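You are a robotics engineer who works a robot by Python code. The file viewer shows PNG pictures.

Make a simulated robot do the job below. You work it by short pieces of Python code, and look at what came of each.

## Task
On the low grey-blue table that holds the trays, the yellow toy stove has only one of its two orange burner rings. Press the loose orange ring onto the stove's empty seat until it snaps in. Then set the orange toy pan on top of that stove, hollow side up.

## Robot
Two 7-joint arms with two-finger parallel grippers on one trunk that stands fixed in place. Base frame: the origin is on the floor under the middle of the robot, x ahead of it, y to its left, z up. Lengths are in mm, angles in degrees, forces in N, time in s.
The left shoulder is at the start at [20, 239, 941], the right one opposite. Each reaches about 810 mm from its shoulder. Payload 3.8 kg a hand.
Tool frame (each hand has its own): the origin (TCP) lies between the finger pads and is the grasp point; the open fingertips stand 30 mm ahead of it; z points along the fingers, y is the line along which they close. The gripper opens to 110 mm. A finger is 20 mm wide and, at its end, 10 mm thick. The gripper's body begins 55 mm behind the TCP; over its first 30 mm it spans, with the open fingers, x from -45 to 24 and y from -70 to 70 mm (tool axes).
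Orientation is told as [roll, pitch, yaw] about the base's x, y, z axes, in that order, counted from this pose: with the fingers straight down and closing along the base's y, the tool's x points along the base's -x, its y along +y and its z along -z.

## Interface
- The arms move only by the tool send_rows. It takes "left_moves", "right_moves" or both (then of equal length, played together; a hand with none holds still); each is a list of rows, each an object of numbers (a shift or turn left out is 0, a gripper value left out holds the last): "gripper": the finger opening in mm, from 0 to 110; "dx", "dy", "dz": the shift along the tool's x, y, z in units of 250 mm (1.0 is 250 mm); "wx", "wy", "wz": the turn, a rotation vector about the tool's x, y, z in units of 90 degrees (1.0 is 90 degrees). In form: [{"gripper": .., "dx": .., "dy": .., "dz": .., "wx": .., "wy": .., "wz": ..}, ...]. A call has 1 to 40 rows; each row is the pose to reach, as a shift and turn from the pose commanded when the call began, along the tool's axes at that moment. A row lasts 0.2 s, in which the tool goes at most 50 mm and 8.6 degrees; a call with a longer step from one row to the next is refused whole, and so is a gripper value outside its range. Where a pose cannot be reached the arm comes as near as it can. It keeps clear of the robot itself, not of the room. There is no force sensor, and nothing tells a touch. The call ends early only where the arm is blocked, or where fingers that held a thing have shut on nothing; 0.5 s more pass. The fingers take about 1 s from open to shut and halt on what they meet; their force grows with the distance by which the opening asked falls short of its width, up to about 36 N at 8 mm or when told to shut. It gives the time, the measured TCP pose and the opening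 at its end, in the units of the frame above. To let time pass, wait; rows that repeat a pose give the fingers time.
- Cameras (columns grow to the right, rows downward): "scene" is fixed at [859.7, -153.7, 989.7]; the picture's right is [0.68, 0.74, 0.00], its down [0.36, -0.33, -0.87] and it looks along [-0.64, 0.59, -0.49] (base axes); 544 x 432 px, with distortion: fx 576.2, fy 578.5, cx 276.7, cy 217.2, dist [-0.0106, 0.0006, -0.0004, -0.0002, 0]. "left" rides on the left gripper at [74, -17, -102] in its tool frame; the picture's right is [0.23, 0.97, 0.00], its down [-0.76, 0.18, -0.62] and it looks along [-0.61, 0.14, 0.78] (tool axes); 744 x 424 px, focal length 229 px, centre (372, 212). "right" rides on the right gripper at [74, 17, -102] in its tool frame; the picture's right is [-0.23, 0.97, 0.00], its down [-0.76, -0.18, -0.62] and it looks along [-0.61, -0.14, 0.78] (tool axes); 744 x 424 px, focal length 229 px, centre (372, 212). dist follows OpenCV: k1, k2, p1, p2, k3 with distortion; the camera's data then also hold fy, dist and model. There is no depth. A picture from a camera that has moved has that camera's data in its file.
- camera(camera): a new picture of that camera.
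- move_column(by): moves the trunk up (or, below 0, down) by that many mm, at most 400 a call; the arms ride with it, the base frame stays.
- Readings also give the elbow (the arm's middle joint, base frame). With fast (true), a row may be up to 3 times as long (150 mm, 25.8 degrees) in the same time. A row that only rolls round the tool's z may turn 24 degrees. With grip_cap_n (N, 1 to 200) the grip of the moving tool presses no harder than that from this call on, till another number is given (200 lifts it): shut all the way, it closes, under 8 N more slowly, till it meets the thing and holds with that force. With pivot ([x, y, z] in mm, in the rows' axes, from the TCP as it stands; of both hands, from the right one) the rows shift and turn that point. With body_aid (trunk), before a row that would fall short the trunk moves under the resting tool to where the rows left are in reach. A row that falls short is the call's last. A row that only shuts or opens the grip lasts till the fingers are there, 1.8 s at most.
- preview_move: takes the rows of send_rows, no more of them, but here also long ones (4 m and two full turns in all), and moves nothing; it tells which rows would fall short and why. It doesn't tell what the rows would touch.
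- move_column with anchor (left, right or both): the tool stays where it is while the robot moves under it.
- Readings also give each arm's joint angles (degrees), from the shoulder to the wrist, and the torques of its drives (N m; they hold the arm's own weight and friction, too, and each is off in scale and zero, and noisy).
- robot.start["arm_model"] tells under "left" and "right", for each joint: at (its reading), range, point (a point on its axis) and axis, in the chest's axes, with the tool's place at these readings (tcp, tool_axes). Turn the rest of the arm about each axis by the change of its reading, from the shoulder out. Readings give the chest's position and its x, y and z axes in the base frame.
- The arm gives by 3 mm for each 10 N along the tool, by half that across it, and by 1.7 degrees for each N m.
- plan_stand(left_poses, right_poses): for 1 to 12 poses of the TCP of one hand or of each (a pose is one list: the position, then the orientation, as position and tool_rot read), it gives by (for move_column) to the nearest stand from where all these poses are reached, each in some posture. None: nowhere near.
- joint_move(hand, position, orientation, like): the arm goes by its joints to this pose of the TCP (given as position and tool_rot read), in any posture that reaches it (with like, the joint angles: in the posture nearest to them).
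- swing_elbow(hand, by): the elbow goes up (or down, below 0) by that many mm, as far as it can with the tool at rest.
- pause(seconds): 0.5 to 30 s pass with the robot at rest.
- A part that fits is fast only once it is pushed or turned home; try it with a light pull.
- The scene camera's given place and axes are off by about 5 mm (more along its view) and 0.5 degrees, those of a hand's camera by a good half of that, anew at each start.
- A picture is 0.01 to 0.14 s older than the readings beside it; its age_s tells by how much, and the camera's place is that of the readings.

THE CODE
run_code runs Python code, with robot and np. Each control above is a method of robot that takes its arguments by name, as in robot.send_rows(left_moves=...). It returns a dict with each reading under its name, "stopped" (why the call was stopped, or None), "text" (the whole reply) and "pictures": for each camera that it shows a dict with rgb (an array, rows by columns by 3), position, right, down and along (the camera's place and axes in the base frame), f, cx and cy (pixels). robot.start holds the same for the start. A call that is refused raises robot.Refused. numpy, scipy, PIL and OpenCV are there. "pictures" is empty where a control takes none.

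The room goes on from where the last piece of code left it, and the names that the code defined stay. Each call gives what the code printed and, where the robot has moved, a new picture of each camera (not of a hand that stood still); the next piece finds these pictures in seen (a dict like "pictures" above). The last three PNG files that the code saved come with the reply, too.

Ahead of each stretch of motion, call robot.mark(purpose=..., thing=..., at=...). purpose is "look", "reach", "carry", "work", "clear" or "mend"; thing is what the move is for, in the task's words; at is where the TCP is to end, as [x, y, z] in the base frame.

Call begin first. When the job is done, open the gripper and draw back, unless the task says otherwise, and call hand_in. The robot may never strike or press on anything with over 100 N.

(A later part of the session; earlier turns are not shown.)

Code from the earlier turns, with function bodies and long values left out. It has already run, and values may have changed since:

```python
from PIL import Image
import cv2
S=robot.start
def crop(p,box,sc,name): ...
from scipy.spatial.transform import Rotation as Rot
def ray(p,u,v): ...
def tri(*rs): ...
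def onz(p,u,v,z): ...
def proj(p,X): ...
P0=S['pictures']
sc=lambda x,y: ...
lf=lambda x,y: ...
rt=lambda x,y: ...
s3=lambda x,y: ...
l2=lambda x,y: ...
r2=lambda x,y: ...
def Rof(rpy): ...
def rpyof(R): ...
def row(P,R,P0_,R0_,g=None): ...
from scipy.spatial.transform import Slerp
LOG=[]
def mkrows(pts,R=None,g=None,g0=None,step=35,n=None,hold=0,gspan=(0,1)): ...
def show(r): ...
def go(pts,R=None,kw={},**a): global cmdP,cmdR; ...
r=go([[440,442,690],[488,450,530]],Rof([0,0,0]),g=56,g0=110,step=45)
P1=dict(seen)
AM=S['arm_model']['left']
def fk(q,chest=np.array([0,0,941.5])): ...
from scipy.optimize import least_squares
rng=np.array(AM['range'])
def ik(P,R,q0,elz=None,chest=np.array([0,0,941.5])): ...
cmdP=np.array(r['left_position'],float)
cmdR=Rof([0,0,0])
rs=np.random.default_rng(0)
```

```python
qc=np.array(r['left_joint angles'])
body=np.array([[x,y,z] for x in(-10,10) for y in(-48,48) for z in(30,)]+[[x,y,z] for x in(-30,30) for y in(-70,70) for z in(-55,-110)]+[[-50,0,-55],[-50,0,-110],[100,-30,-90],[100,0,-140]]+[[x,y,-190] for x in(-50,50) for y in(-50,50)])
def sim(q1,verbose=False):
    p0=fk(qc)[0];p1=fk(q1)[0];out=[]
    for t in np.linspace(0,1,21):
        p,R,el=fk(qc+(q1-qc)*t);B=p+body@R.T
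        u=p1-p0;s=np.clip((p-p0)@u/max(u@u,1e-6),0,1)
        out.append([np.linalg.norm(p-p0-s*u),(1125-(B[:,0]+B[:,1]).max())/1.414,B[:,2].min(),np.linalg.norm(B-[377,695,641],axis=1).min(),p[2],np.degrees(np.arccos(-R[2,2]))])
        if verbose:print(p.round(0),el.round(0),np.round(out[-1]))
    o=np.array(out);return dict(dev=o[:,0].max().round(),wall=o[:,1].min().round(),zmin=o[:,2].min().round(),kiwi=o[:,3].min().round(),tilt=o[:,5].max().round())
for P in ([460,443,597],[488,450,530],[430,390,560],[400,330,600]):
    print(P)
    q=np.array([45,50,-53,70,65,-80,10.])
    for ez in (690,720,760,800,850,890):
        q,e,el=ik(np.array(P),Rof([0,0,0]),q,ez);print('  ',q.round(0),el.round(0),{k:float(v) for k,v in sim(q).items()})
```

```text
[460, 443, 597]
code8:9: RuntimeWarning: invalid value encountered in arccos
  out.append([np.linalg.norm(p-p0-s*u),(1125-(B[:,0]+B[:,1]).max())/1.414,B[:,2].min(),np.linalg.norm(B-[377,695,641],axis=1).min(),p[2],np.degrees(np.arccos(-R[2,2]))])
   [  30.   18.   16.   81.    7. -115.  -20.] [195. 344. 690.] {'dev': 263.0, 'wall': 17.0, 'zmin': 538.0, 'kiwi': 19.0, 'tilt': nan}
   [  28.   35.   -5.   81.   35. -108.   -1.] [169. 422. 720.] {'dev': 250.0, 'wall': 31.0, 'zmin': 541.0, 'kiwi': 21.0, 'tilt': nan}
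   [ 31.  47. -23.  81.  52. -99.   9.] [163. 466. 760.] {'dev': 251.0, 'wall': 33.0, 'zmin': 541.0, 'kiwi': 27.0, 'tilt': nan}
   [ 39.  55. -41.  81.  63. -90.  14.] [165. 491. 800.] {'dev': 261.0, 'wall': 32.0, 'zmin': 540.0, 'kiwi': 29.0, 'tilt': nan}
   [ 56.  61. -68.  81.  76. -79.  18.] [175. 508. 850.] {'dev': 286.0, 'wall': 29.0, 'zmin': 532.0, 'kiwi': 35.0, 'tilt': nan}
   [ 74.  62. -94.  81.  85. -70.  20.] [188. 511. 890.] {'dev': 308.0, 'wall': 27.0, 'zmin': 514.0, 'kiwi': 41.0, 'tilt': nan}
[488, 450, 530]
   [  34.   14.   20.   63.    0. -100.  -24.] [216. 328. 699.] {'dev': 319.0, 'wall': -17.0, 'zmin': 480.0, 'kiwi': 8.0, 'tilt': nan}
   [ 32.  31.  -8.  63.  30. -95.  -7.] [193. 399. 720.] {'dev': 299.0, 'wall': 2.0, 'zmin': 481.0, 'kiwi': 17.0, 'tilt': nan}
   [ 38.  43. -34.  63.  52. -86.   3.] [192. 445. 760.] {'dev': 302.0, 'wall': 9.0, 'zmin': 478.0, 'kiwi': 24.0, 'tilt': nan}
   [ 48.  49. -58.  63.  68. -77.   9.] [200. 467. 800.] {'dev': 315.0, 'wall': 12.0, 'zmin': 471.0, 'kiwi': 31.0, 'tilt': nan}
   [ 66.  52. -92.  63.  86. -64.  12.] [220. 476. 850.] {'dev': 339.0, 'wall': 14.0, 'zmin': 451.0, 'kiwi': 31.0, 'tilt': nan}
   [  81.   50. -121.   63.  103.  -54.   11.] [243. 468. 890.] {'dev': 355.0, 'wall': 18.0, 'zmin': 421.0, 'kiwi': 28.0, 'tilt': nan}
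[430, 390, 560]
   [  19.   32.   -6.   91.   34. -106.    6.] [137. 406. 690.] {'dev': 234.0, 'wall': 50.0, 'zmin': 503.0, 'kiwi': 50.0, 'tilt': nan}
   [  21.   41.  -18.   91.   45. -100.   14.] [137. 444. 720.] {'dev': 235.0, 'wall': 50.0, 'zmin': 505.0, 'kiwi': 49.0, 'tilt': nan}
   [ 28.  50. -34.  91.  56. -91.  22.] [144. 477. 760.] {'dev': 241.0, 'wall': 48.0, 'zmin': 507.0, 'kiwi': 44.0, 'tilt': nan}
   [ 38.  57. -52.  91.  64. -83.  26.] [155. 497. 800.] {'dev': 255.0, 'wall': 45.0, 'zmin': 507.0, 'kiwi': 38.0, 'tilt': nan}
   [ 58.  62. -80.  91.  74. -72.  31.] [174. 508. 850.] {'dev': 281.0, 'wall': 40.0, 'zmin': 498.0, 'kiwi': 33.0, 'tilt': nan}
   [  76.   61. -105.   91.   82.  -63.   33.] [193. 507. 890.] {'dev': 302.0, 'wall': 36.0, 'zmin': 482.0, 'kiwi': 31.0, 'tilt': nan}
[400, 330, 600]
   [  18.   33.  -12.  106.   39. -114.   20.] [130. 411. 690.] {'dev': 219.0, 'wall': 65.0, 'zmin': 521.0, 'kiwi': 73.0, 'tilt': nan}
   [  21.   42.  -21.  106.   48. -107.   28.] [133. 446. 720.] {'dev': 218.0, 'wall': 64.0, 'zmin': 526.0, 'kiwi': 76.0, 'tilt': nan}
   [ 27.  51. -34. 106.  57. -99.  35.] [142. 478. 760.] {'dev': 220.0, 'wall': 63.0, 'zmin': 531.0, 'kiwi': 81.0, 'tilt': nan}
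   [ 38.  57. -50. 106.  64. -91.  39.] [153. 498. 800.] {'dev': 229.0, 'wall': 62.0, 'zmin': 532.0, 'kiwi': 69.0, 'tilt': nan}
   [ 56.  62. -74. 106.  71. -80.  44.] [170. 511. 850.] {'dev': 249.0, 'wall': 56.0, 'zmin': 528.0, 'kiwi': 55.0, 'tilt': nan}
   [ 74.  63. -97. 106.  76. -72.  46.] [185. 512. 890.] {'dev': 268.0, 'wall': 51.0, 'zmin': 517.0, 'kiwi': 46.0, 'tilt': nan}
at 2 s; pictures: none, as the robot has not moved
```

```python
Rd=Rof([0,0,0])
c=[]
for x in (240,270,300,330,360):
  for y in (400,440,480):
    for z in (560,600,640,680):
        W=np.array([x,y,z]);c.append((np.linalg.norm(W-cmdP)+np.linalg.norm(W-[488,450,520]),W))
c.sort(key=lambda a:a[0]);k=0
import time;t0=time.time()
for L,W in c:
    t=robot.preview_move(left_moves=[row(p,Rd,cmdP,cmdR) for p in (W,[488,450,520],[492,451,450])])['text']
    print(round(L),W,t[:130])
    if 'every' in t:k+=1
    if k>8 or time.time()-t0>100:break
```

```text
row 2, 3 (row 2: joint 1, 2 at its end (1 is at the shoulder); short by 79.0 mm and 0.0 degrees; anoth
293 [360 480 640] left hand would fall short: row 2, 3 (row 2: joint 1 at its end (1 is at the shoulder); short by 83.0 mm and 0.0 degrees; another 
298 [330 440 560] left hand would fall short: row 2, 3 (row 2: joint 1 at its end (1 is at the shoulder); short by 112.0 mm and 0.0 degrees; another
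299 [360 400 640] left hand would fall short: row 2, 3 (row 2: joint 1, 2 at its end (1 is at the shoulder); short by 80.0 mm and 0.0 degrees; anoth
306 [330 480 560] left hand would fall short: row 2, 3 (row 2: joint 1 at its end (1 is at the shoulder); short by 114.0 mm and 0.0 degrees; another
307 [330 440 600] left hand would fall short: row 2, 3 (row 2: joint 1 at its end (1 is at the shoulder); short by 93.0 mm and 0.0 degrees; another 
312 [330 400 560] left hand would fall short: row 2, 3 (row 2: joint 1 at its end (1 is at the shoulder); short by 117.0 mm and 0.0 degrees; another
315 [330 480 600] left hand would fall short: row 2, 3 (row 2: joint 1 at its end (1 is at the shoulder); short by 94.0 mm and 0.0 degrees; another 
321 [330 400 600] left hand would fall short: row 2, 3 (row 2: joint 1, 2 at its end (1 is at the shoulder); short by 92.0 mm and 0.0 degrees; anoth
335 [360 440 680] left hand would fall short: row 2, 3 (row 2: joint 1 at its end (1 is at the shoulder); short by 79.0 mm and 0.0 degrees; another 
335 [330 440 640] left hand would fall short: row 2, 3 (row 2: joint 1 at its end (1 is at the shoulder); short by 84.0 mm and 0.0 degrees; another 
342 [360 480 680] left hand would fall short: row 2, 3 (row 2: joint 1 at its end (1 is at the shoulder); short by 81.0 mm and 0.0 degrees; another 
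342 [330 480 640] left hand would fall short: row 2, 3 (row 2: joint 1 at its end (1 is at the shoulder); short by 85.0 mm and 0.0 degrees; another 
348 [360 400 680] left hand would fall short: row 2, 3 (row 2: joint 1 at its end (1 is at the shoulder); short by 79.0 mm and 0.0 degrees; another 
348 [330 400 640] left hand would fall short: row 2, 3 (row 2: joint 1, 2 at its end (1 is at the shoulder); short by 84.0 mm and 0.0 degrees; anoth
356 [300 440 560] left hand would fall short: row 2, 3 (row 2: joint 1 at its end (1 is at the shoulder); short by 119.0 mm and 0.0 degrees; another
363 [300 480 560] left hand would fall short: row 2, 3 (row 2: joint 1 at its end (1 is at the shoulder); short by 120.0 mm and 0.0 degrees; another
364 [300 440 600] left hand would fall short: row 2, 3 (row 2: joint 1 at its end (1 is at the shoulder); short by 97.0 mm and 0.0 degrees; another 
368 [300 400 560] left hand would fall short: row 2, 3 (row 2: joint 1 at its end (1 is at the shoulder); short by 124.0 mm and 0.0 degrees; another
371 [300 480 600] left hand would fall short: row 2, 3 (row 2: joint 1 at its end (1 is at the shoulder); short by 99.0 mm and 0.0 degrees; another 
376 [300 400 600] left hand would fall short: row 2, 3 (row 2: joint 1 at its end (1 is at the shoulder); short by 100.0 mm and 0.0 degrees; another
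379 [330 440 680] left hand would fall short: row 2, 3 (row 2: joint 1, 2 at its end (1 is at the shoulder); short by 79.0 mm and 0.0 degrees; anoth
385 [330 480 680] left hand would fall short: row 2, 3 (row 2: joint 1 at its end (1 is at the shoulder); short by 82.0 mm and 0.0 degrees; another 
389 [300 440 640] left hand would fall short: row 2, 3 (row 2: joint 1 at its end (1 is at the shoulder); short by 87.0 mm and 0.0 degrees; another 
390 [330 400 680] left hand would fall short: row 2, 3 (row 2: joint 1, 2 at its end (1 is at the shoulder); short by 79.0 mm and 0.0 degrees; anoth
395 [300 480 640] left hand would fall short: row 2, 3 (row 2: joint 1 at its end (1 is at the shoulder); short by 88.0 mm and 0.0 degrees; another 
400 [300 400 640] left hand would fall short: row 2, 3 (row 2: joint 1 at its end (1 is at the shoulder); short by 87.0 mm and 0.0 degrees; another 
415 [270 440 560] left hand would fall short: row 2, 3 (row 2: joint 1 at its end (1 is at the shoulder); short by 125.0 mm and 0.0 degrees; another
420 [270 480 560] left hand would fall short: row 2, 3 (row 2: joint 1 at its end (1 is at the shoulder); short by 125.0 mm and 0.0 degrees; another
422 [270 440 600] left hand would fall short: row 2, 3 (row 2: joint 1 at its end (1 is at the shoulder); short by 102.0 mm and 0.0 degrees; another
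425 [270 400 560] left hand would fall short: row 2, 3 (row 2: joint 1 at its end (1 is at the shoulder); short by 130.0 mm and 0.0 degrees; another
427 [300 440 680] left hand would fall short: row 2, 3 (row 2: joint 1 at its end (1 is at the shoulder); short by 82.0 mm and 0.0 degrees; another 
428 [270 480 600] left hand would fall short: row 2, 3 (row 2: joint 1 at its end (1 is at the shoulder); short by 103.0 mm and 0.0 degrees; another
432 [270 400 600] left hand would fall short: row 2, 3 (row 2: joint 1 at its end (1 is at the shoulder); short by 104.0 mm and 0.0 degrees; another
433 [300 480 680] left hand would fall short: row 2, 3 (row 2: joint 1 at its end (1 is at the shoulder); short by 84.0 mm and 0.0 degrees; another 
437 [300 400 680] left hand would fall short: row 2, 3 (row 2: joint 1 at its end (1 is at the shoulder); short by 82.0 mm and 0.0 degrees; another 
444 [270 440 640] left hand would fall short: row 2, 3 (row 2: joint 1 at its end (1 is at the shoulder); short by 92.0 mm and 0.0 degrees; another 
449 [270 480 640] left hand would fall short: row 2, 3 (row 2: joint 1 at its end (1 is at the shoulder); short by 91.0 mm and 0.0 degrees; another 
453 [270 400 640] left hand would fall short: row 2, 3 (row 2: joint 1 at its end (1 is at the shoulder); short by 91.0 mm and 0.0 degrees; another 
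474 [240 440 560] left hand would fall short: row 2, 3 (row 2: joint 1 at its end (1 is at the shoulder); short by 128.0 mm and 0.0 degrees; another
478 [270 440 680] left hand would fall short: row 2, 3 (row 2: joint 1 at its end (1 is at the shoulder); short by 84.0 mm and 0.0 degrees; another 
479 [240 480 560] left hand would fall short: row 2, 3 (row 2: joint 1 at its end (1 is at the shoulder); short by 129.0 mm and 0.0 degrees; another
481 [240 440 600] left hand would fall short: row 2, 3 (row 2: joint 1 at its end (1 is at the shoulder); short by 105.0 mm and 0.0 degrees; another
483 [270 480 680] left hand would fall short: row 2, 3 (row 2: joint 1 at its end (1 is at the shoulder); short by 86.0 mm and 0.0 degrees; another 
483 [240 400 560] left hand would fall short: row 2, 3 (row 2: joint 1 at its end (1 is at the shoulder); short by 132.0 mm and 0.0 degrees; another
485 [240 480 600] left hand would fall short: row 2, 3 (row 2: joint 1 at its end (1 is at the shoulder); short by 107.0 mm and 0.0 degrees; another
487 [270 400 680] left hand would fall short: row 2, 3 (row 2: joint 1 at its end (1 is at the shoulder); short by 85.0 mm and 0.0 degrees; another 
489 [240 400 600] left hand would fall short: row 2, 3 (row 2: joint 1 at its end (1 is at the shoulder); short by 108.0 mm and 0.0 degrees; another
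500 [240 440 640] left hand would fall short: row 2, 3 (row 2: joint 1 at its end (1 is at the shoulder); short by 92.0 mm and 0.0 degrees; another 
504 [240 480 640] left hand would fall short: row 2, 3 (row 2: joint 1 at its end (1 is at the shoulder); short by 94.0 mm and 0.0 degrees; another 
508 [240 400 640] left hand would fall short: row 2, 3 (row 2: joint 1, 2 at its end (1 is at the shoulder); short by 93.0 mm and 0.0 degrees; anoth
530 [240 440 680] left hand would fall short: row 2, 3 (row 2: joint 1 at its end (1 is at the shoulder); short by 85.0 mm and 0.0 degrees; another 
535 [240 480 680] left hand would fall short: row 2, 3 (row 2: joint 1 at its end (1 is at the shoulder); short by 87.0 mm and 0.0 degrees; another 
538 [240 400 680] left hand would fall short: row 2, 3 (row 2: joint 1, 2 at its end (1 is at the shoulder); short by 86.0 mm and 0.0 degrees; anoth
at 2 s; pictures: scene
```

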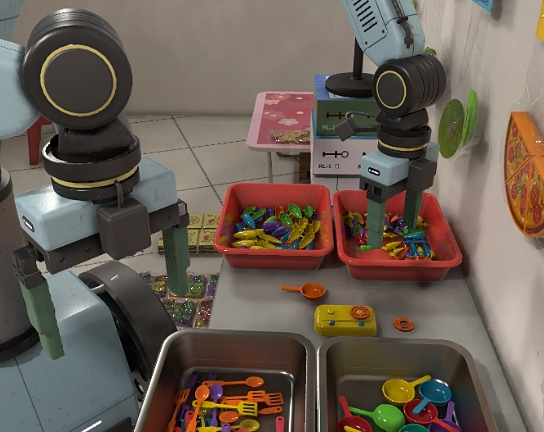

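```python
def sim2(q0,q1,verbose=False):
    p0=fk(q0)[0];p1=fk(q1)[0];out=[];ps=[]
    for t in np.linspace(0,1,15):
        p,R,el=fk(q0+(q1-q0)*t);B=p+body@R.T;ps.append(p)
        u=p1-p0;s=np.clip((p-p0)@u/max(u@u,1e-6),0,1)
        out.append([np.linalg.norm(p-p0-s*u),(1125-(B[:,0]+B[:,1]).max())/1.414,B[:,2].min(),np.linalg.norm(B-[377,695,641],axis=1).min(),p[2],np.degrees(np.arccos(min(1,-R[2,2])))])
        if verbose:print(p.round(0),el.round(0),np.round(out[-1]))
    o=np.array(out);return {k:int(v) for k,v in dict(L=np.linalg.norm(np.diff(ps,axis=0),axis=1).sum(),dev=o[:,0].max(),wall=o[:,1].min(),zmin=o[:,2].min(),kiwi=o[:,3].min(),tilt=o[:,5].max(),sink=min(p0[2],p1[2])-o[:,4].min()).items()}
def track(q,P,n=12):
    q=np.array(q,float);p0=fk(q)[0]
    for t in np.linspace(0,1,n+1)[1:]:
        q,e,el=ik(p0+(P-p0)*t,Rd,q)
    return q,e
H=np.array([480,446,545.])
resA=[];resB=[]
for W in ([x,y,z] for x in (260,300,340,380) for y in (340,390,440) for z in (600,660)):
    W=np.array(W,float)
    q,e,el=ik(W,Rd,np.array([15,50,-30,110,50,-90,25.]),740)
    s=sim2(qc,q);resA.append((s['L']+np.linalg.norm(W-H),W,q,s))
    qw,e=track(qc,W,4)
    q,e,el=ik(H,Rd,np.array([35,40,-25,65,45,-90,0.]),740)
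    s=sim2(qw,q);resB.append((s['L']+np.linalg.norm(W-cmdP),W,qw,s))
for res in (resA,resB):
    print()
    for L,W,q,s in sorted([a for a in res if a[3]['kiwi']>110],key=lambda a:a[0])[:7]:print(round(L),W,q.round(),s)
```

```text
477 [300. 440. 660.] [  -6.   50.   16.  121.   57. -115.   16.] {'L': 263, 'dev': 66, 'wall': 80, 'zmin': 567, 'kiwi': 124, 'tilt': 12, 'sink': 0}
489 [260. 440. 660.] [ -17.   49.   25.  128.   59. -115.   16.] {'L': 241, 'dev': 41, 'wall': 85, 'zmin': 567, 'kiwi': 142, 'tilt': 14, 'sink': 0}
496 [260. 440. 600.] [ -22.   49.   19.  123.   53. -103.   14.] {'L': 269, 'dev': 62, 'wall': 84, 'zmin': 562, 'kiwi': 122, 'tilt': 12, 'sink': 1}
539 [300. 390. 660.] [  -2.   51.    7.  127.   59. -115.   27.] {'L': 318, 'dev': 103, 'wall': 82, 'zmin': 567, 'kiwi': 125, 'tilt': 15, 'sink': 0}
547 [260. 390. 660.] [ -13.   50.   16.  134.   59. -115.   27.] {'L': 293, 'dev': 73, 'wall': 85, 'zmin': 567, 'kiwi': 142, 'tilt': 18, 'sink': 0}
562 [260. 390. 600.] [ -19.   50.    9.  129.   52. -103.   24.] {'L': 328, 'dev': 95, 'wall': 85, 'zmin': 552, 'kiwi': 124, 'tilt': 15, 'sink': 10}
627 [300. 340. 660.] [   4.   51.   -5.  131.   59. -115.   37.] {'L': 389, 'dev': 141, 'wall': 82, 'zmin': 567, 'kiwi': 122, 'tilt': 18, 'sink': 0}
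at 2 s; pictures: none, as the robot has not moved
```

```python
W=np.array([280,440,610.])
q,e,el=ik(W,Rd,np.array([-10,50,10,120,55,-100,17.]),750)
print(q,e,el,sim2(qc,q,True))
robot.mark(purpose='mend',thing='elbow posture for reaching the loose orange ring',at=W.tolist())
r=robot.joint_move(hand='left',position=W.tolist(),orientation=[0,0,0],like=[float(a) for a in q])
cmdP=W.copy();cmdR=Rd.copy();show(r)
rows,_,_=mkrows([[440,446,600],[488,450,520]],Rd,g=56,g0=71,step=45)
print(robot.preview_move(left_moves=rows+[row(p,Rd,cmdP,cmdR) for p in ([492,451,448],[492,451,500],[409,375,500],[409,375,465],[330,390,500],[330,390,450])])['text'])
```

```text
[459. 445. 597.] [ 267.  433. 1017.] [  0.  86. 567. 188. 597.   0.]
[430. 467. 607.] [ 242.  461. 1022.] [ 24.  83. 576. 161. 607.   3.]
[401. 483. 615.] [ 214.  485. 1022.] [ 42.  83. 582. 143. 615.   5.]
[373. 495. 619.] [ 185.  507. 1018.] [ 55.  88. 586. 133. 619.   8.]
[348. 503. 622.] [ 155.  525. 1009.] [ 64.  95. 588. 122. 622.  10.]
[325. 507. 622.] [126. 540. 996.] [ 68. 104. 587. 118. 622.  11.]
[306. 508. 621.] [ 98. 551. 978.] [ 68. 114. 585. 120. 621.  12.]
[290. 506. 618.] [ 72. 558. 957.] [ 66. 126. 583. 126. 618.  12.]
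[279. 501. 615.] [ 49. 561. 932.] [ 61. 139. 579. 134. 615.  12.]
[271. 495. 611.] [ 29. 560. 904.] [ 55. 151. 576. 144. 611.  11.]
[267. 486. 608.] [ 13. 555. 874.] [ 48. 164. 573. 154. 608.   9.]
[267. 476. 606.] [  1. 547. 843.] [ 39. 177. 572. 164. 606.   7.]
[269. 465. 605.] [ -7. 534. 812.] [ 28. 190. 573. 175. 605.   5.]
[274. 453. 606.] [-10. 518. 780.] [ 15. 203. 575. 186. 606.   3.]
[280. 440. 610.] [ -9. 498. 750.] [  0. 216. 580. 198. 610.   0.]
[ -17.11   52.21   14.83  120.89   55.71 -102.86   16.15] 3.847780966238363e-06 [ -9.04 498.23 750.  ] {'L': 270, 'dev': 68, 'wall': 82, 'zmin': 567, 'kiwi': 117, 'tilt': 12, 'sink': 0}
stopped None t 5.8 pos [279.6, 439.2, 610.4] rot [0.0, 0.1, 0.2] w 70.9
 q [-17.2, 52.5, 14.7, 120.8, 55.9, -102.6, 16.5] tau [4.16, 9.85, 5.35, 3.8, -0.02, 0.02, 0.13] chest [-0.0, 0.1, 941.8] cmd [280. 440. 610.]
every row is in reach
at 6 s; pictures: scene, left
```

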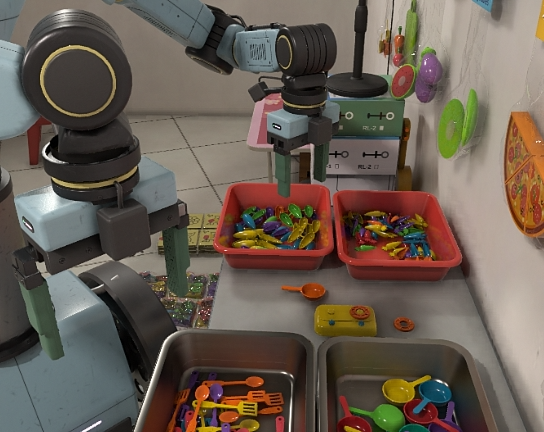

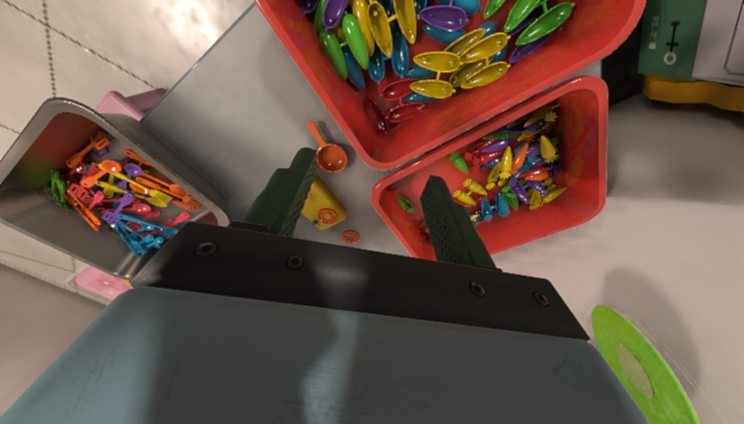

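```python
P2=dict(seen)
def view(p,X,half=20,sc=16,pts=None,out=640):
    u,v=proj(p,X)[0];x0=int(round(u-half));y0=int(round(v-half))
    sc=out/(2*half)
    im=Image.fromarray(p['rgb']).crop((x0,y0,x0+2*half,y0+2*half)).resize((out,out),Image.BICUBIC)
    a=np.array(im)
    if pts is not None:
        for uu,vv in proj(p,pts):cv2.circle(a,(int((uu-x0)*sc),int((vv-y0)*sc)),1,(0,255,255),-1)
    return a,(x0,y0,sc)
ims=[];
for p in (P0['left'],P1['left'],P2['left'],P2['scene']):
    a,i=view(p,[492,451,423],20,out=560);ims.append(a);print(i,p['position'])
Image.fromarray(np.vstack([np.hstack(ims[:2]),np.hstack(ims[2:])])).save('a.png')
crop(P1['left'],(260,0,400,160),7,'b.png')
from scipy import ndimage as ndi
def edgepts(p,c,rmax,kind='og',n=48,rmin=0):
    im=p['rgb'].astype(float)
    F=im[...,0]-im[...,1]
    out=[]
    for a in np.linspace(0,2*np.pi,n,endpoint=False):
        rr=np.arange(rmin,rmax,0.1)
        f=ndi.map_coordinates(F,[c[1]-.5+rr*np.sin(a),c[0]-.5+rr*np.cos(a)],order=1)
        th=(f.max()+f[-10:].mean())/2
        i=np.where(f>th)[0][-1]
        out.append([c[0]+rr[i]*np.cos(a),c[1]+rr[i]*np.sin(a)])
    return np.array(out)
rr_=[]
for p,rm in ((P0['left'],12),(P1['left'],19),(P2['left'],14),(P2['scene'],17)):
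    c=proj(p,[492,451,423])[0]
    for k in range(2):
        e=edgepts(p,c,rm);E=cv2.fitEllipse(e.astype(np.float32));c=np.array(E[0])
    w=np.array([onz(p,u,v,422) for u,v in e]);print(E,cv2.fitEllipse(w[:,:2].astype(np.float32)))
    rr_.append(ray(p,*c))
print(tri(*rr_[:3]),tri(*rr_))
```

```text
(346, 185, 14.0) [199.3 396.1 818.5]
(353, 120, 14.0) [386.5 425.1 699.8]
(331, 217, 14.0) [206.  421.3 713.1]
(387, 304, 14.0) [ 859.7 -153.7  989.7]
((366.4610900878906, 206.3552703857422), (12.113262176513672, 14.342761039733887), 92.54900360107422) ((495.2333984375, 453.3267517089844), (31.167280197143555, 33.093162536621094), 103.30044555664062)
((372.16204833984375, 141.71502685546875), (24.467510223388672, 24.84829330444336), 84.95709991455078) ((495.6536865234375, 450.4842529296875), (31.079832077026367, 31.57197380065918), 97.97401428222656)
((350.7608947753906, 237.15098571777344), (13.141847610473633, 17.330883026123047), 94.9228744506836) ((494.81890869140625, 451.0979309082031), (30.694278717041016, 32.775516510009766), 97.94297790527344)
((403.8332214355469, 324.2713623046875), (13.98993968963623, 20.547584533691406), 99.46866607666016) ((488.9803466796875, 448.53070068359375), (30.180631637573242, 33.43843078613281), 23.769363403320312)
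(array([495.16, 451.59, 421.52]), [1.7, 1.2, 0.6]) (array([492.07, 450.27, 424.35]), [2.7, 2.0, 0.5, 4.0])
at 6 s; pictures: a.png, b.png
```

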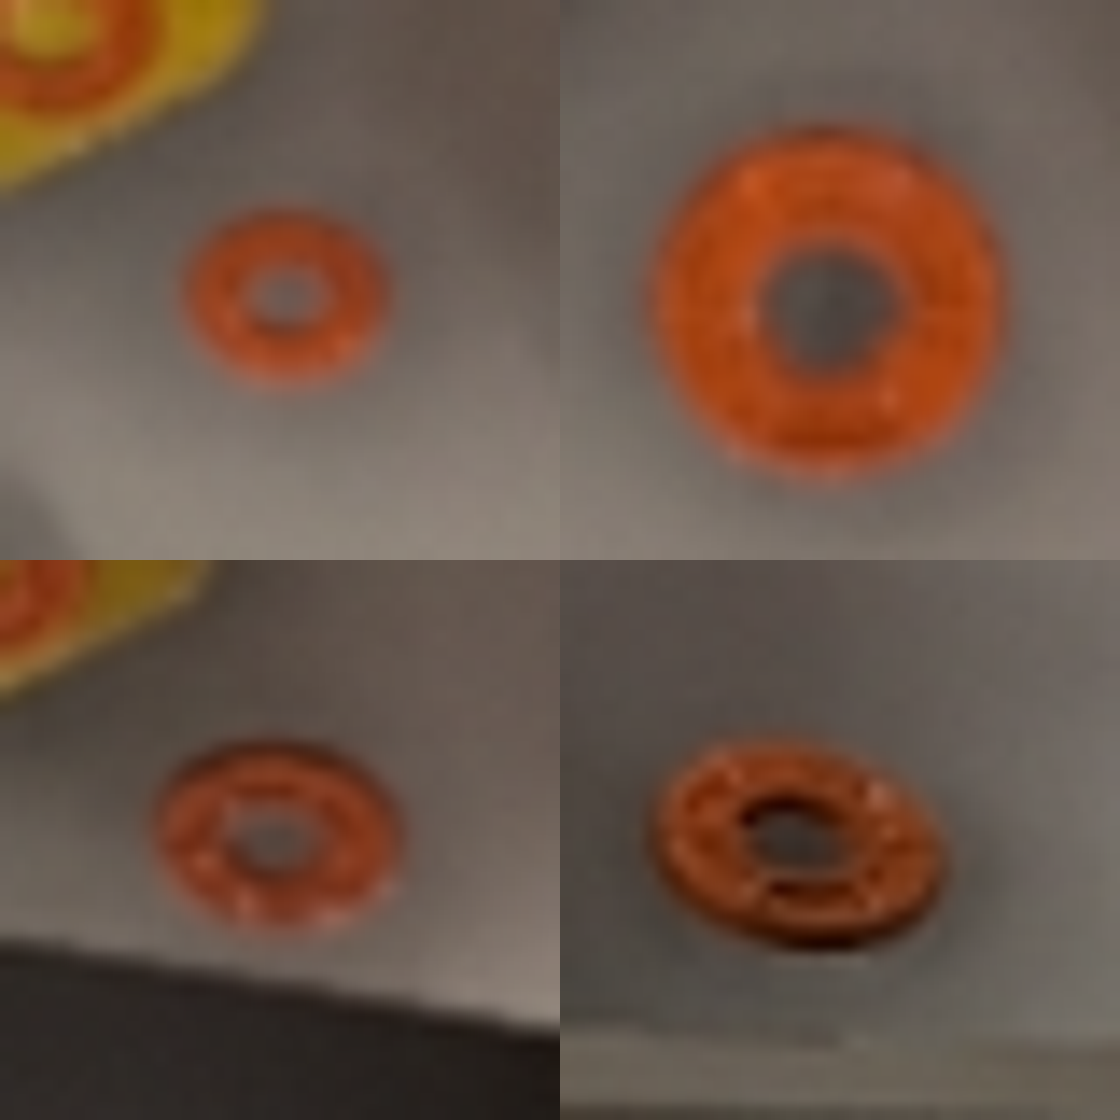

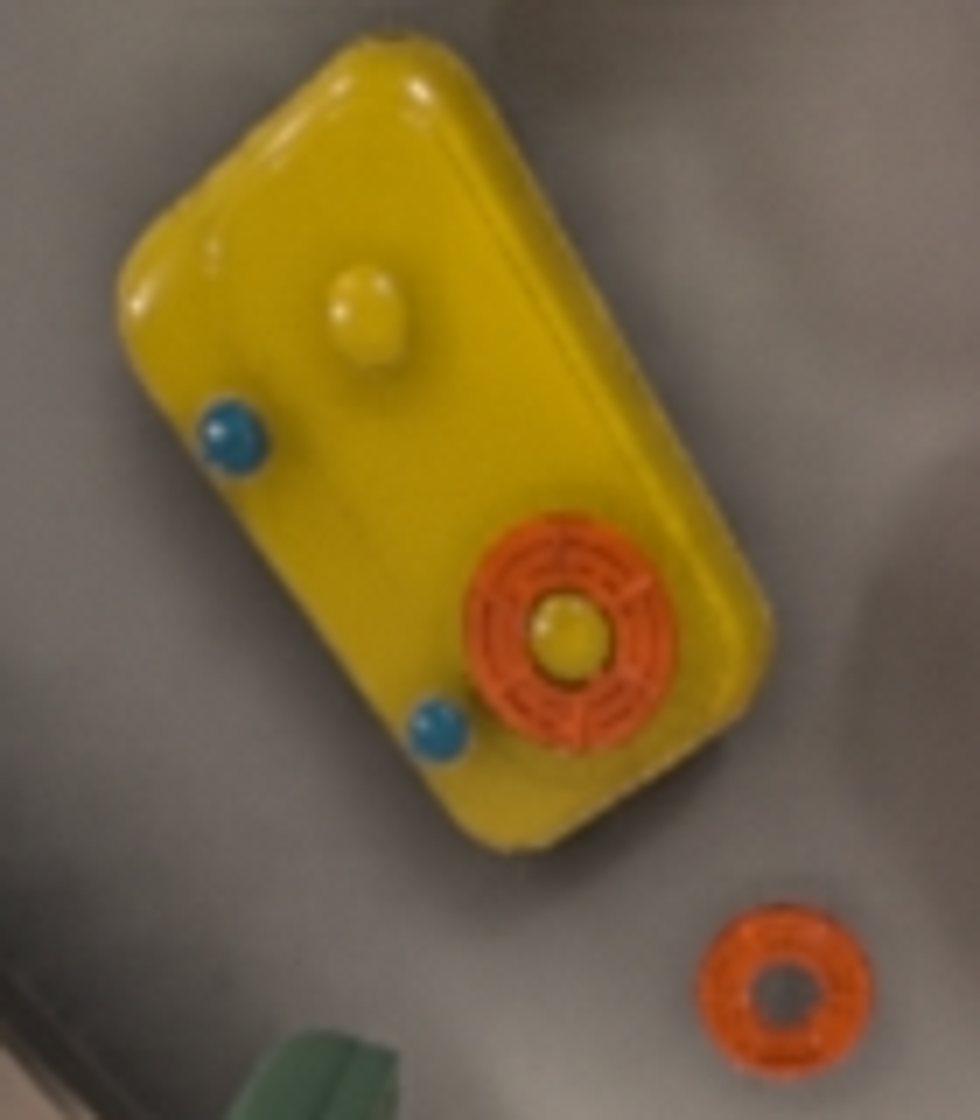

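```python
T=[494,451,492]
pts=[[470,446,590],T]
rows,_,_=mkrows(pts,Rd,g=48,g0=71,step=45)
t=robot.preview_move(left_moves=rows+[row([495,451,447],Rd,cmdP,cmdR)])['text'];print(t)
if 'every' in t:
    robot.mark(purpose='reach',thing='loose orange ring',at=T)
    r=go(pts,Rd,g=48,g0=71,step=45)
    print(r['text'])
```

```text
every row is in reach
stopped None t 8.0 pos [494.5, 450.8, 493.0] rot [-0.1, -0.3, 0.1] w 48.0
 q [36.2, 35.0, -24.9, 53.9, 42.3, -83.2, -3.3] tau [15.11, 6.58, 3.62, 4.16, -0.06, 0.07, 0.04] chest [-0.0, 0.1, 941.5] cmd [494. 451. 492.]
time_s: 8.0
left_position: [494.5, 450.8, 493.0]
left_tool_rot: [-0.1, -0.3, 0.1]
left_width: 48.0
left_joint angles: [36.2, 35.0, -24.9, 53.9, 42.3, -83.2, -3.3]
left_joint torques: [15.11, 6.58, 3.62, 4.16, -0.06, 0.07, 0.04]
left_elbow: [203.0, 414.0, 737.5]
right_position: [487.3, 9.9, 703.3]
right_tool_rot: [0.0, 0.0, 0.0]
right_width: 110.1
right_joint angles: [76.8, 6.8, -78.9, 74.0, -105.3, 95.4, -114.8]
right_joint torques: [17.13, -1.8, 7.44, 2.74, -0.05, -0.07, 0.05]
right_elbow: [336.3, -245.7, 874.0]
left joints allow a turn about the tool's z of: [170.0, -210.0]
trunk travel left (down, up): [-38.0, 532.0]
chest position: [-0.0, 0.1, 941.5]
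chest axes: [[1.0, -0.0001, 0.0001], [0.0001, 1.0, 0.0], [-0.0001, 0.0, 1.0]]
at 8 s; pictures: scene, left
```

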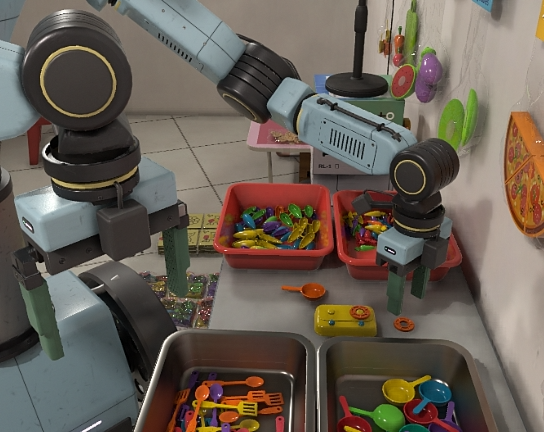

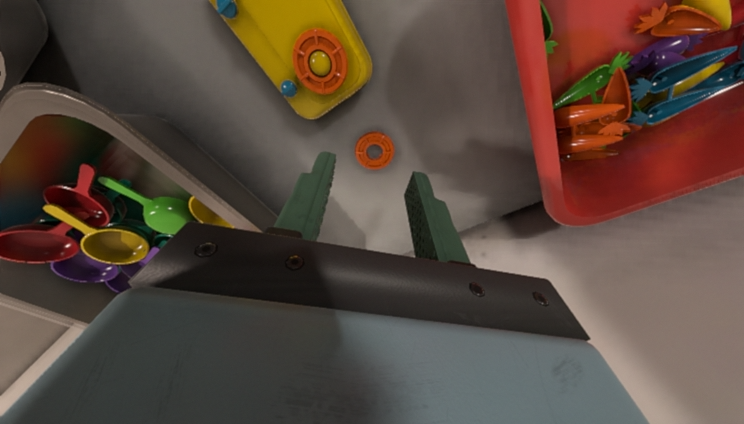

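```python
P3=dict(seen);r3=r
def avgpic(cam,n=6):
    ps=[robot.camera(camera=cam) for i in range(n)]
    p=dict(ps[-1]['pictures'][cam]);p['rgb']=np.mean([a['pictures'][cam]['rgb'] for a in ps],axis=0).round().astype(np.uint8)
    return p,ps[-1]
P3['left'],rc=avgpic('left');P3['scene'],_=avgpic('scene')
print(rc['text'])
for p,rd in ((P0['left'],S),(P1['left'],LOG[0]),(P3['left'],r3)):
    R=Rof(rd['left_tool_rot']);print(R.T@(p['position']-rd['left_position']),[(R.T@p[k]).round(4).tolist() for k in('right','down','along')])
p=P3['left'];c=np.array([374,150.])
for k in range(2):
    e=edgepts(p,c,27);E=cv2.fitEllipse(e.astype(np.float32));c=np.array(E[0])
w=np.array([onz(p,u,v,422) for u,v in e]);print(E,cv2.fitEllipse(w[:,:2].astype(np.float32)))
print(tri(*rr_[:3],ray(p,*c)))
def tips(rd,w=None):
    w=rd['left_width'] if w is None else w
    T=np.array([[x,s*(w/2+y),30] for x in(-10,-5,0,5,10) for y in (0,10) for s in(-1,1)])
    return rd['left_position']+T@Rof(rd['left_tool_rot']).T
a,i=view(p,[494,451,450],80,pts=tips(r3),out=1120);print(i);Image.fromarray(a).save('a.png')
a,i=view(P3['scene'],[490,451,450],50,pts=tips(r3),out=1000);print(i);Image.fromarray(a).save('b.png')
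crop(p,(200,0,400,130),6,'c.png')
```

```text
taken
[  75.78  -18.4  -103.07] [[0.2272, 0.9738, -0.0008], [-0.7601, 0.1769, -0.6251], [-0.6088, 0.1428, 0.7804]]
[  72.76  -17.82 -103.41] [[0.2293, 0.9733, 0.0024], [-0.76, 0.1805, -0.6243], [-0.6081, 0.1413, 0.7811]]
[  74.4   -19.15 -102.16] [[0.2258, 0.9742, -0.0029], [-0.7634, 0.1751, -0.6218], [-0.6053, 0.1427, 0.7832]]
((374.640625, 150.72607421875), (37.40534973144531, 39.35759735107422), 77.73284912109375) ((493.9073486328125, 451.2276611328125), (31.218826293945312, 31.732463836669922), 76.05255889892578)
(array([493.65, 451.28, 423.15]), [1.8, 1.4, 0.5, 1.0])
(295, 89, 7.0)
(357, 259, 10.0)
at 8 s; pictures: a.png, b.png, c.png
```

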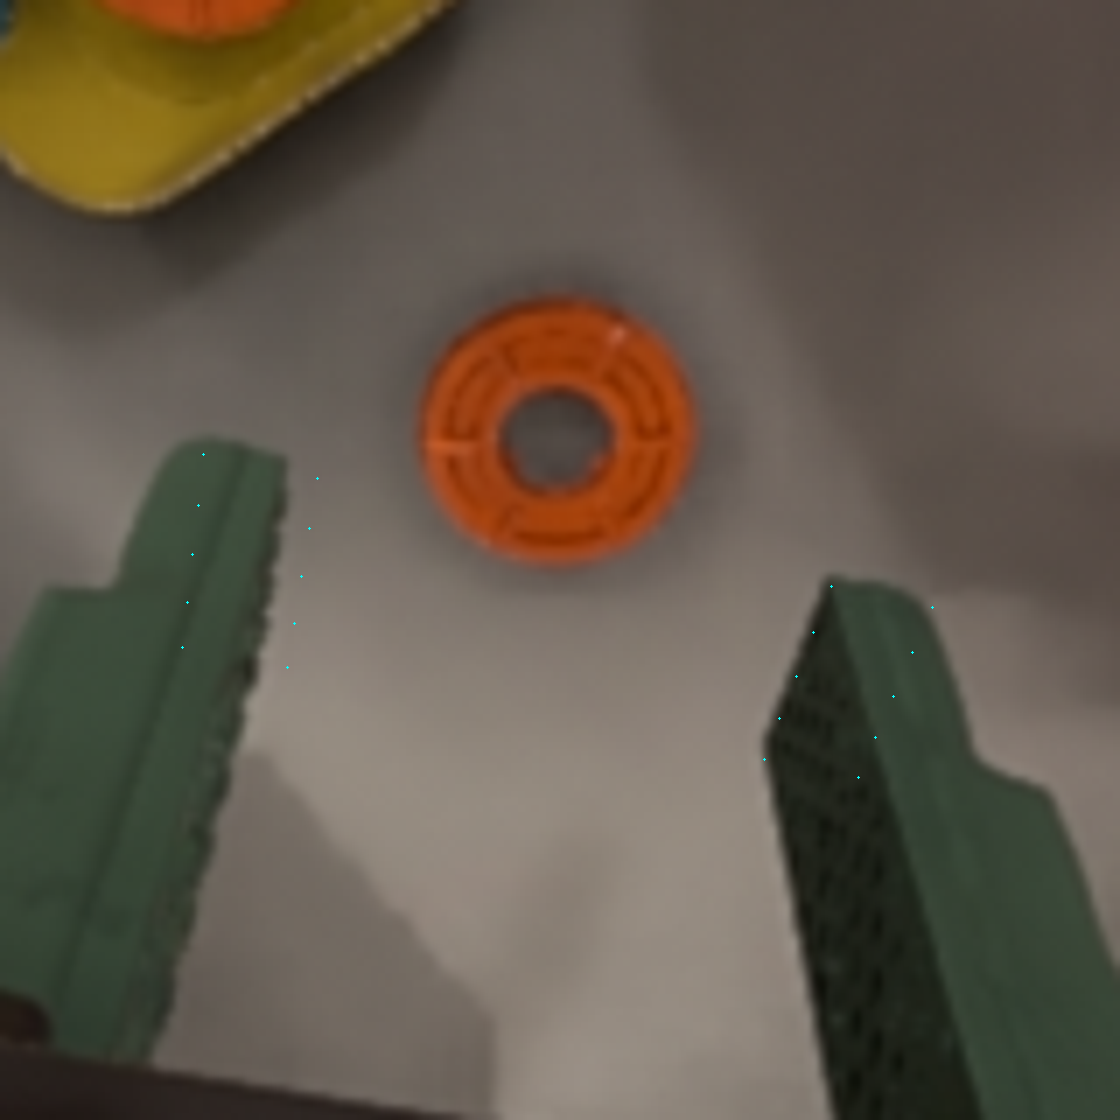

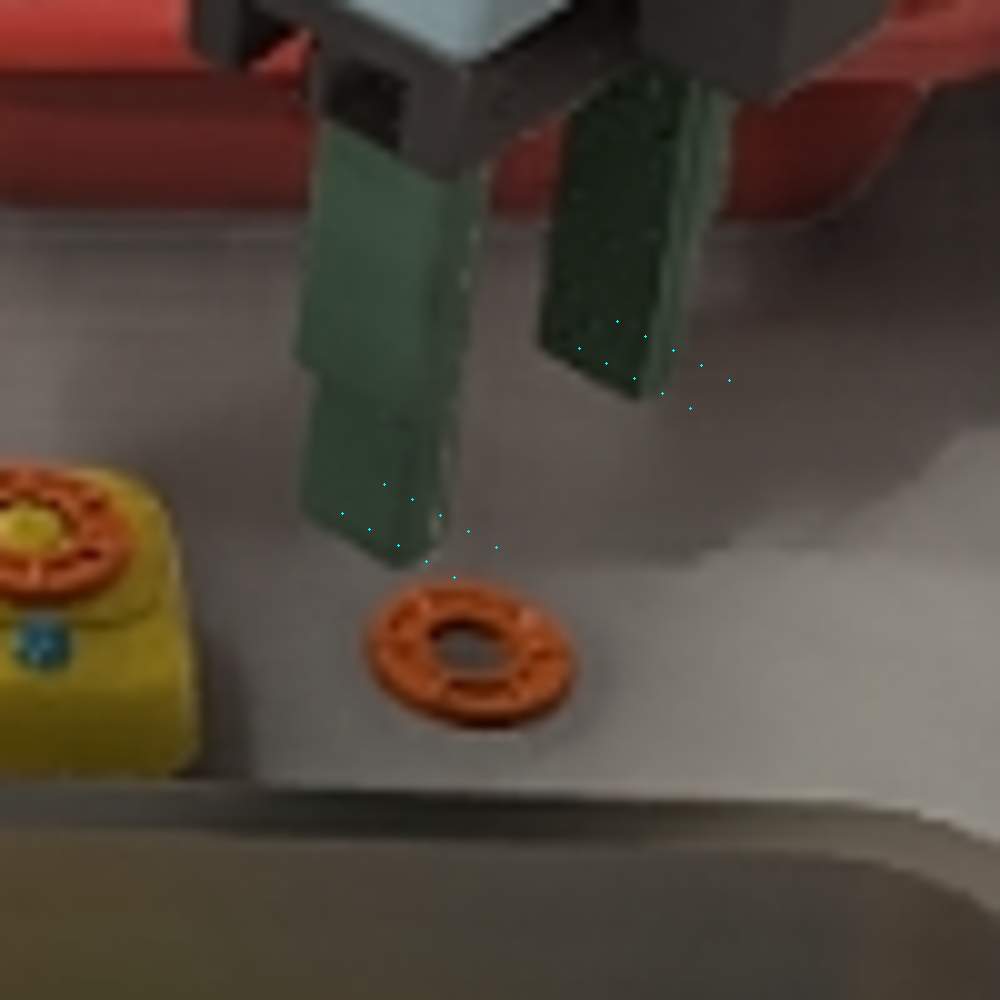

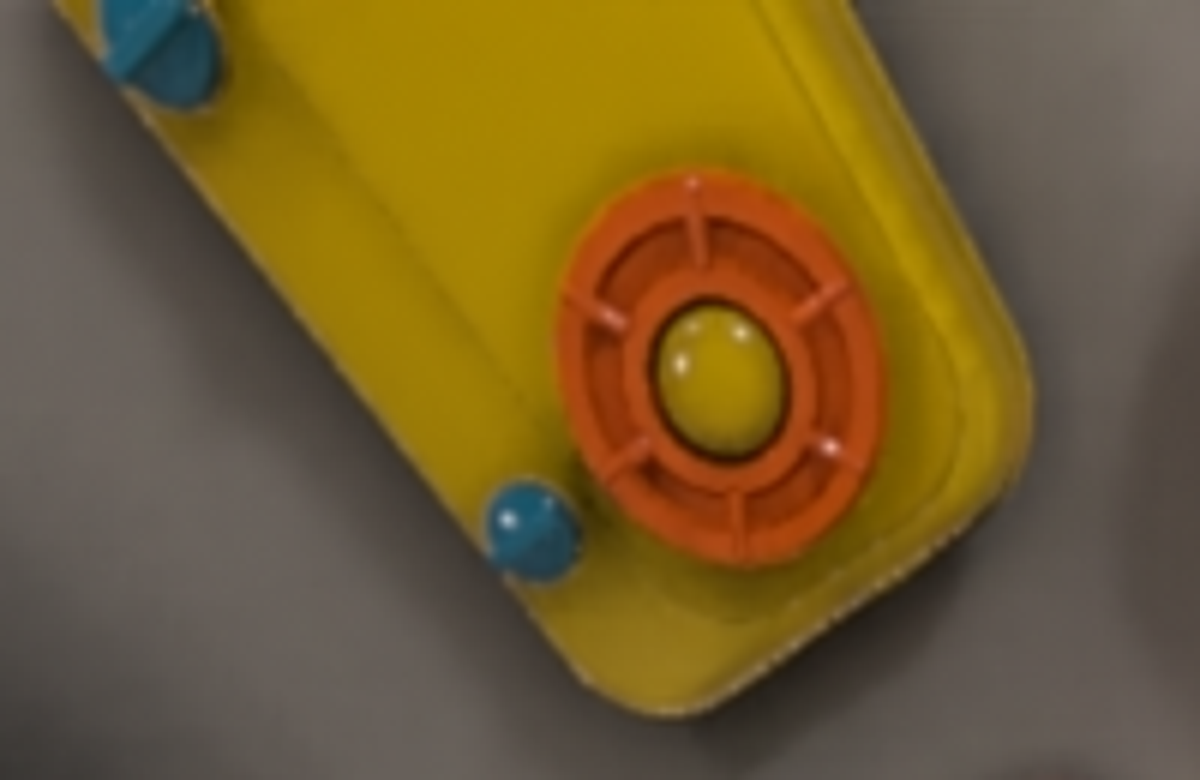

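```python
RD=[S,LOG[0],dict(left_position=[279.6,439.2,610.4],left_tool_rot=[0,.1,.2],left_width=70.9),r3]
PP=[P0,P1,P2,P3]
ims=[]
for k in (0,1,3):
    for s in(-1,1):
        rd=RD[k];X=rd['left_position']+Rof(rd['left_tool_rot'])@[3,s*rd['left_width']/2,30]
        a,i=view(PP[k]['left'],X,25,out=500);ims.append(a);print(k,s,i)
Image.fromarray(np.hstack([np.vstack(ims[i:i+2]) for i in(0,2,4)])).save('a.png')
ims=[]
for k in (0,1,2,3):
    rd=RD[k];X=rd['left_position']+Rof(rd['left_tool_rot'])@[0,0,25]
    a,i=view(PP[k]['scene'],X,40,pts=tips(rd),out=640);ims.append(a);print(k,i)
Image.fromarray(np.vstack([np.hstack(ims[i:i+2]) for i in(0,2)])).save('b.png')
```

```text
0 -1 (263, 132, 10.0)
0 1 (426, 166, 10.0)
1 -1 (295, 134, 10.0)
1 1 (401, 156, 10.0)
3 -1 (314, 142, 10.0)
3 1 (385, 157, 10.0)
0 (252, 84, 8.0)
1 (356, 193, 8.0)
2 (264, 144, 8.0)
3 (371, 261, 8.0)
at 8 s; pictures: a.png, b.png
```

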